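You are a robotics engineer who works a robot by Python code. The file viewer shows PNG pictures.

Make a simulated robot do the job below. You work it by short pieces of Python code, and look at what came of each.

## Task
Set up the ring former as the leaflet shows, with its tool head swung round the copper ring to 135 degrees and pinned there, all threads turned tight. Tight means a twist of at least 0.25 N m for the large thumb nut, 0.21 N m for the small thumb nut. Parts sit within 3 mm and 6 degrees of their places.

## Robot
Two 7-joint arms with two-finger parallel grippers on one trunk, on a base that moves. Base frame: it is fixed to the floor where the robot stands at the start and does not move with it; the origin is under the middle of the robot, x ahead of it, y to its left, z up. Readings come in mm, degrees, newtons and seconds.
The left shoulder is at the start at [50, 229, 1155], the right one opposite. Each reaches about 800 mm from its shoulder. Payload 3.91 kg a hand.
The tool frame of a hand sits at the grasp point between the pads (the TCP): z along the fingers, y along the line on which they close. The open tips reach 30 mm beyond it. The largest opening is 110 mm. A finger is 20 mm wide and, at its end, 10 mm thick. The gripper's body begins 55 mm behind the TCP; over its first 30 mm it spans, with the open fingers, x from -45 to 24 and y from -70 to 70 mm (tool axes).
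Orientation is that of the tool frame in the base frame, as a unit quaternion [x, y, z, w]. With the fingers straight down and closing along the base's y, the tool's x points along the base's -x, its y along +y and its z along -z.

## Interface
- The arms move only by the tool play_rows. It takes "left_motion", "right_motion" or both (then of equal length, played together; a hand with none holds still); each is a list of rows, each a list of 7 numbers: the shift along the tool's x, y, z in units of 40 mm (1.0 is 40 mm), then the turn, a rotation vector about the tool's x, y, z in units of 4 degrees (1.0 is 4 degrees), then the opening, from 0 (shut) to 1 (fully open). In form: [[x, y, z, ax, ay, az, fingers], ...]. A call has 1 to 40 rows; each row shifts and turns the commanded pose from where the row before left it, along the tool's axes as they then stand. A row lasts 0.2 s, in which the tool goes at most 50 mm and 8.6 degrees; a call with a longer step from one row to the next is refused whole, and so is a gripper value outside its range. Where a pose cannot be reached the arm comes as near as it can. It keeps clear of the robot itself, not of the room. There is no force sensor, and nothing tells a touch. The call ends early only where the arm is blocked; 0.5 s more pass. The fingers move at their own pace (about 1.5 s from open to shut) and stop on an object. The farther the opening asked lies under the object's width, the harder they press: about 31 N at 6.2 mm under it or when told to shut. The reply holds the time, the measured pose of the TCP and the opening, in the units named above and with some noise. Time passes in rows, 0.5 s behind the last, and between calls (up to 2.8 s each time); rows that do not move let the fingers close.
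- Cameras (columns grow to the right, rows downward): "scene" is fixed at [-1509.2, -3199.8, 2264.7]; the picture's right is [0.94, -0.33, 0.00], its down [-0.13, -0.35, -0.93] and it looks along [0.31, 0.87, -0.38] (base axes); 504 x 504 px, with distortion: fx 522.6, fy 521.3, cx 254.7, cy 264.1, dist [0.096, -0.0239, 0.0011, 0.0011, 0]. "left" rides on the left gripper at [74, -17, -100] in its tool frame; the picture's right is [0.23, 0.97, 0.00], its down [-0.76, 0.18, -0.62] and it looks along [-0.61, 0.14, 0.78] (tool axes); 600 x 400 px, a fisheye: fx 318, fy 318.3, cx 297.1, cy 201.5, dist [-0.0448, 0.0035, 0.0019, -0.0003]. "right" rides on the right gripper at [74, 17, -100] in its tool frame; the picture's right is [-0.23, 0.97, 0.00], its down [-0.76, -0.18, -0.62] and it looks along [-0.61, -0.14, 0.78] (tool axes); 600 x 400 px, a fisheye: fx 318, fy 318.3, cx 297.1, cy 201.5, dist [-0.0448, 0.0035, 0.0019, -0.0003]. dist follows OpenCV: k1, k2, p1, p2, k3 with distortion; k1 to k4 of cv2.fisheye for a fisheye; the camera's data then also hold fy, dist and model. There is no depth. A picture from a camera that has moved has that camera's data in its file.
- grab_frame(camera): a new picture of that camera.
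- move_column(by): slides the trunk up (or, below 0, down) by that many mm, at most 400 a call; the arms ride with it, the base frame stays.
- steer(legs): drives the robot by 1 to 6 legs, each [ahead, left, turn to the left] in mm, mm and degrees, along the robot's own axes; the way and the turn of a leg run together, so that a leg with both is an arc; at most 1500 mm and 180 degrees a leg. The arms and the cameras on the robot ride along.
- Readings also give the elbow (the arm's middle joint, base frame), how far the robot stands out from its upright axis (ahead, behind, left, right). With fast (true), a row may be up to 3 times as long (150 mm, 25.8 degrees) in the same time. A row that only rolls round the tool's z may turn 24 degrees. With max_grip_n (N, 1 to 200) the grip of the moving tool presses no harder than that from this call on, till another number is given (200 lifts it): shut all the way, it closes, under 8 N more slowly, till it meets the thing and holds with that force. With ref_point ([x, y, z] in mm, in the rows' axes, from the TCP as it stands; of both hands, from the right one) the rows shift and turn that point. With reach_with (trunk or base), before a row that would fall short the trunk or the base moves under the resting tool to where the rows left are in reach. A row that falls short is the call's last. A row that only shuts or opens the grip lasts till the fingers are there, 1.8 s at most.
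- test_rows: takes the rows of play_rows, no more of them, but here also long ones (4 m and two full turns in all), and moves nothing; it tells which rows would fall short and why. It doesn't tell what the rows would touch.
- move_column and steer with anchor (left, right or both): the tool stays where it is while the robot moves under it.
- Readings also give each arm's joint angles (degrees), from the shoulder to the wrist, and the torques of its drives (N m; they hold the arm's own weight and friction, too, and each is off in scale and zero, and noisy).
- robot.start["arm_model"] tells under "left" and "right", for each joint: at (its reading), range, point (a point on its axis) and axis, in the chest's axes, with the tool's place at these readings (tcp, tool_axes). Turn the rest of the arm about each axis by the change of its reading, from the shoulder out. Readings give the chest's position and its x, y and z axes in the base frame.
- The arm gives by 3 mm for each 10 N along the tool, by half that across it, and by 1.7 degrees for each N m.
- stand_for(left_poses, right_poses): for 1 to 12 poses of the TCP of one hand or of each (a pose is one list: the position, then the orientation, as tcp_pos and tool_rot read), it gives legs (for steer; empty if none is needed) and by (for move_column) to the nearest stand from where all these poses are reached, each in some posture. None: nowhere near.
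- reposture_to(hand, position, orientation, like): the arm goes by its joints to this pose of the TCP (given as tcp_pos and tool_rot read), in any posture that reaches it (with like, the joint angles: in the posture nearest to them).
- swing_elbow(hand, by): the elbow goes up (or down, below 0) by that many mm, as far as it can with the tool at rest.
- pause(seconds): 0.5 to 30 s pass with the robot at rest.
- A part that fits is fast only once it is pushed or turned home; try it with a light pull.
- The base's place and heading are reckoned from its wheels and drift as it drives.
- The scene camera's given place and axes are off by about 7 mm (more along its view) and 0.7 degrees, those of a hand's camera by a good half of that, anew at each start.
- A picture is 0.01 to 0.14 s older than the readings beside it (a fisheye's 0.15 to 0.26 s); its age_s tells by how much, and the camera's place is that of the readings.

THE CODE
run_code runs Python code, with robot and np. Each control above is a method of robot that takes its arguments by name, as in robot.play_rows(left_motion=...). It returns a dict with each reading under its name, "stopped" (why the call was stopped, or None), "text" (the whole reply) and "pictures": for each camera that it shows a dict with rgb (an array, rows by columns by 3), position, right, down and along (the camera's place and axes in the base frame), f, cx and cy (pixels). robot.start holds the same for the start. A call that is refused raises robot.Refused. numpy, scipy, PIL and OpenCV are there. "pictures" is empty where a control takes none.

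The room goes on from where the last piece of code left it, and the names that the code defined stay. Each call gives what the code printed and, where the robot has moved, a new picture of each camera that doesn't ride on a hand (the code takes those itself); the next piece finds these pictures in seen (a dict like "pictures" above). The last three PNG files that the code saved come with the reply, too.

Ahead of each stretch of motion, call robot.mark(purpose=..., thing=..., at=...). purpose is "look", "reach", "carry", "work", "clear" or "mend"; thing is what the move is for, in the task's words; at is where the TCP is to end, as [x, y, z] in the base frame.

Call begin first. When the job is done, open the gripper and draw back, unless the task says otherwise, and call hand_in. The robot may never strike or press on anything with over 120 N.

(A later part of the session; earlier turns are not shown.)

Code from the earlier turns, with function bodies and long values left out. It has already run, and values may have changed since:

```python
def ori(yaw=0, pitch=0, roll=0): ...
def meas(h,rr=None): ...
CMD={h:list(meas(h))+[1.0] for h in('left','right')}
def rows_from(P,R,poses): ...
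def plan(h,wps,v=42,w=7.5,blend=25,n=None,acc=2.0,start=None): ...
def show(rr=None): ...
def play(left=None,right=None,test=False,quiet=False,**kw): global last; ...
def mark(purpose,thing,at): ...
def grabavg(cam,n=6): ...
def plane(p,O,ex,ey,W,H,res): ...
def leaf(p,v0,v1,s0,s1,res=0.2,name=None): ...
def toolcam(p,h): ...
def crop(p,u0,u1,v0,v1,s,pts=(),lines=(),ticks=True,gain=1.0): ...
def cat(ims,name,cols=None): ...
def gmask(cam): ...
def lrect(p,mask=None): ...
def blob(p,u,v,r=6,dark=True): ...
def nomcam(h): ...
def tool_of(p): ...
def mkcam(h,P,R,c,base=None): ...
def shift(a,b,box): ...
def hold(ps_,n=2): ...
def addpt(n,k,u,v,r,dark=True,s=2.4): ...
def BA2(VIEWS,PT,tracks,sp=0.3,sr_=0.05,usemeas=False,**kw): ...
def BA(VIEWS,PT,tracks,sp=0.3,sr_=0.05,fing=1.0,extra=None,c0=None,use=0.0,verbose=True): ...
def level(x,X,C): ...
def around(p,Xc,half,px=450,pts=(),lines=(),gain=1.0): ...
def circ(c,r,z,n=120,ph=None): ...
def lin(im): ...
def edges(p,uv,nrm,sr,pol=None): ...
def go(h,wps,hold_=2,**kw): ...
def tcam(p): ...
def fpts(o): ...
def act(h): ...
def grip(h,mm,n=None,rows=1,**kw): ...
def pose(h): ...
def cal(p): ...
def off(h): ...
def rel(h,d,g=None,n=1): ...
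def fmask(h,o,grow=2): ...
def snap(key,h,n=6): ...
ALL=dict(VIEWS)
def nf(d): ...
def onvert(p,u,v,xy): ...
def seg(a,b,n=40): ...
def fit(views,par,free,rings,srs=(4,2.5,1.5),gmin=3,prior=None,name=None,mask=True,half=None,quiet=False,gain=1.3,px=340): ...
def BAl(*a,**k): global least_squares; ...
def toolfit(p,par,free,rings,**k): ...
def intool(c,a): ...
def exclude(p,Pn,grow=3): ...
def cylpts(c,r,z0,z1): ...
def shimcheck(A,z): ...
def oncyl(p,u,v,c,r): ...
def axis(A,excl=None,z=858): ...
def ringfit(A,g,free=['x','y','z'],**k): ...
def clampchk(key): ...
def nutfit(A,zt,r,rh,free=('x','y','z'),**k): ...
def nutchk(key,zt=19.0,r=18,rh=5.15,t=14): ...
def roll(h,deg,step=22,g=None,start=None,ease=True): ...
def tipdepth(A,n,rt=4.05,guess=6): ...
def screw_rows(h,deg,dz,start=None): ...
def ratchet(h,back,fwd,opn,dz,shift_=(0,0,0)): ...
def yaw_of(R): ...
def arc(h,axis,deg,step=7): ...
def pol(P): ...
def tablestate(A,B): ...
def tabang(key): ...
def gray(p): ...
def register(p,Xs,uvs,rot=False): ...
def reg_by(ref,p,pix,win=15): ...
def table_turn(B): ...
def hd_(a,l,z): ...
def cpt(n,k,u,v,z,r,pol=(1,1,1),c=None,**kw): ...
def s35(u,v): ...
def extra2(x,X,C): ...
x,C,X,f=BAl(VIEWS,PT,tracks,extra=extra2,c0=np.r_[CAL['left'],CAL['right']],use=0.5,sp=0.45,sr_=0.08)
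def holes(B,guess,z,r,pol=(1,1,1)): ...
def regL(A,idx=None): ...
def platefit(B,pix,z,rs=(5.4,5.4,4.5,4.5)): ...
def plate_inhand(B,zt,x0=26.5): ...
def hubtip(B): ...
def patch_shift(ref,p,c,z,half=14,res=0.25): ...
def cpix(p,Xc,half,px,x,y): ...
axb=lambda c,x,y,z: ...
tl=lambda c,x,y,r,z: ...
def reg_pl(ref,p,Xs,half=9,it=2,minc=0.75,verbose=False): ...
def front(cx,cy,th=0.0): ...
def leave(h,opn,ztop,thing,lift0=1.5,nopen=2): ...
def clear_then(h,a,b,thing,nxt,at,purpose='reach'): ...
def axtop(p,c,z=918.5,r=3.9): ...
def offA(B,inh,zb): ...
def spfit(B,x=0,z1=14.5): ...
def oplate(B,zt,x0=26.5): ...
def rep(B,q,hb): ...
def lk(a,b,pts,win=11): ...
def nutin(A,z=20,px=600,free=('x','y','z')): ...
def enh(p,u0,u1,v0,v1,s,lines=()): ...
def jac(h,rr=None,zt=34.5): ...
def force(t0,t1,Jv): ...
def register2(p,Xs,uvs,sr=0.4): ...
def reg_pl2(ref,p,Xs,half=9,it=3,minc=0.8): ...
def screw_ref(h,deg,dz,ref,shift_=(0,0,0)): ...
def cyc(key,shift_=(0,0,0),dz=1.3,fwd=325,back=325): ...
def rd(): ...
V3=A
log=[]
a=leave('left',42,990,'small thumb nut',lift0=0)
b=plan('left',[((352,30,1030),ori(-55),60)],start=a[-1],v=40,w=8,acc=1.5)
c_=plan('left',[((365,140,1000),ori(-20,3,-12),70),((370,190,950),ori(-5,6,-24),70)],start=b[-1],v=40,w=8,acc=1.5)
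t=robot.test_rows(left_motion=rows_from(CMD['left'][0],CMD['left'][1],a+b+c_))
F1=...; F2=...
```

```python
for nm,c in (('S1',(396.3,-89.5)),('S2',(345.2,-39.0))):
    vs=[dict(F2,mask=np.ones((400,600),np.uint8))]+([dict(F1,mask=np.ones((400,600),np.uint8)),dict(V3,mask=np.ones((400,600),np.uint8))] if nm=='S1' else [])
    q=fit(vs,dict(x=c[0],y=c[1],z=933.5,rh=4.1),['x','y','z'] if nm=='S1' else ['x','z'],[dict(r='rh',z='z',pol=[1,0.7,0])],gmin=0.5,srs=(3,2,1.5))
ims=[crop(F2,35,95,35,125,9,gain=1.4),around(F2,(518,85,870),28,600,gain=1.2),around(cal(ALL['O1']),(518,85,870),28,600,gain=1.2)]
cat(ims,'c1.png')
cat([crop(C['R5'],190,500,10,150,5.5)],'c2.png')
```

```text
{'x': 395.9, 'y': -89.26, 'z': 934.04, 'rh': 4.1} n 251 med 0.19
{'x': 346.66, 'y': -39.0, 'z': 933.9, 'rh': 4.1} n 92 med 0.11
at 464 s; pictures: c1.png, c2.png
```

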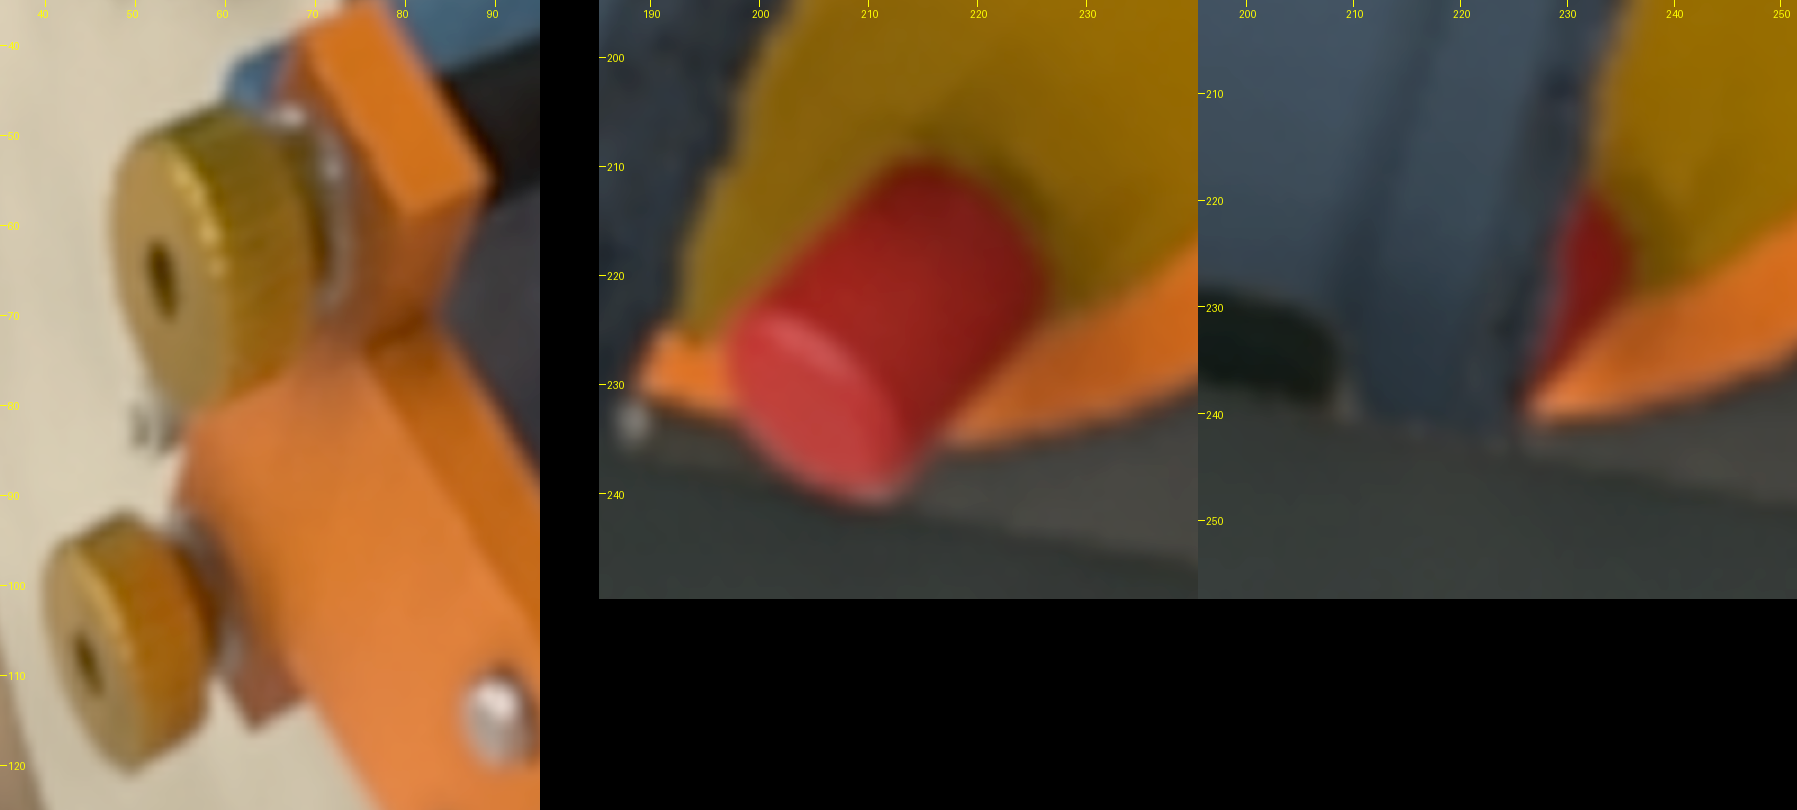

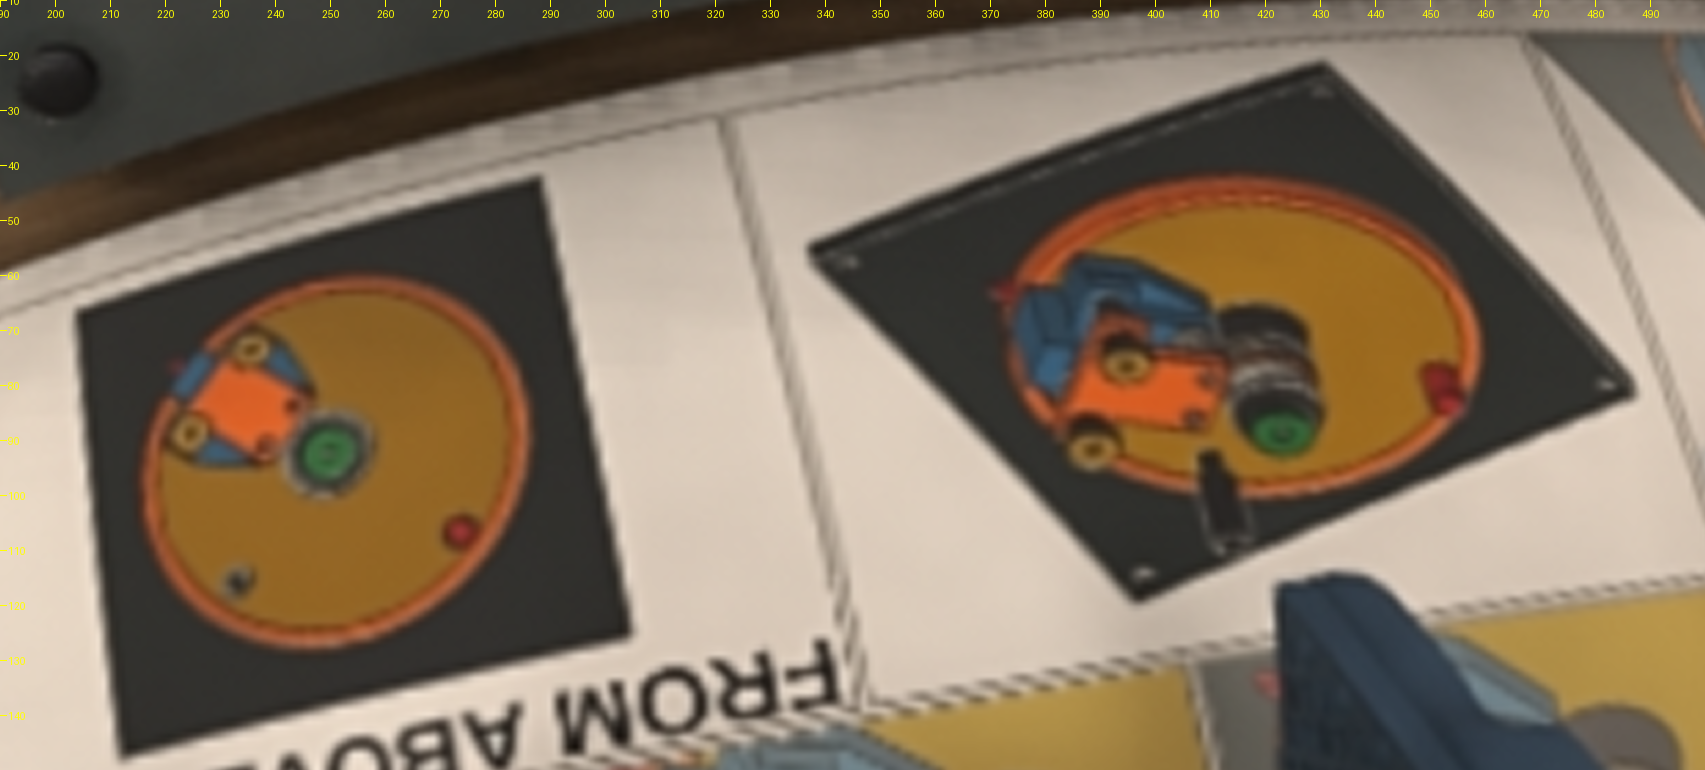

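Request:
hand_in()

```text
Handed in.
```

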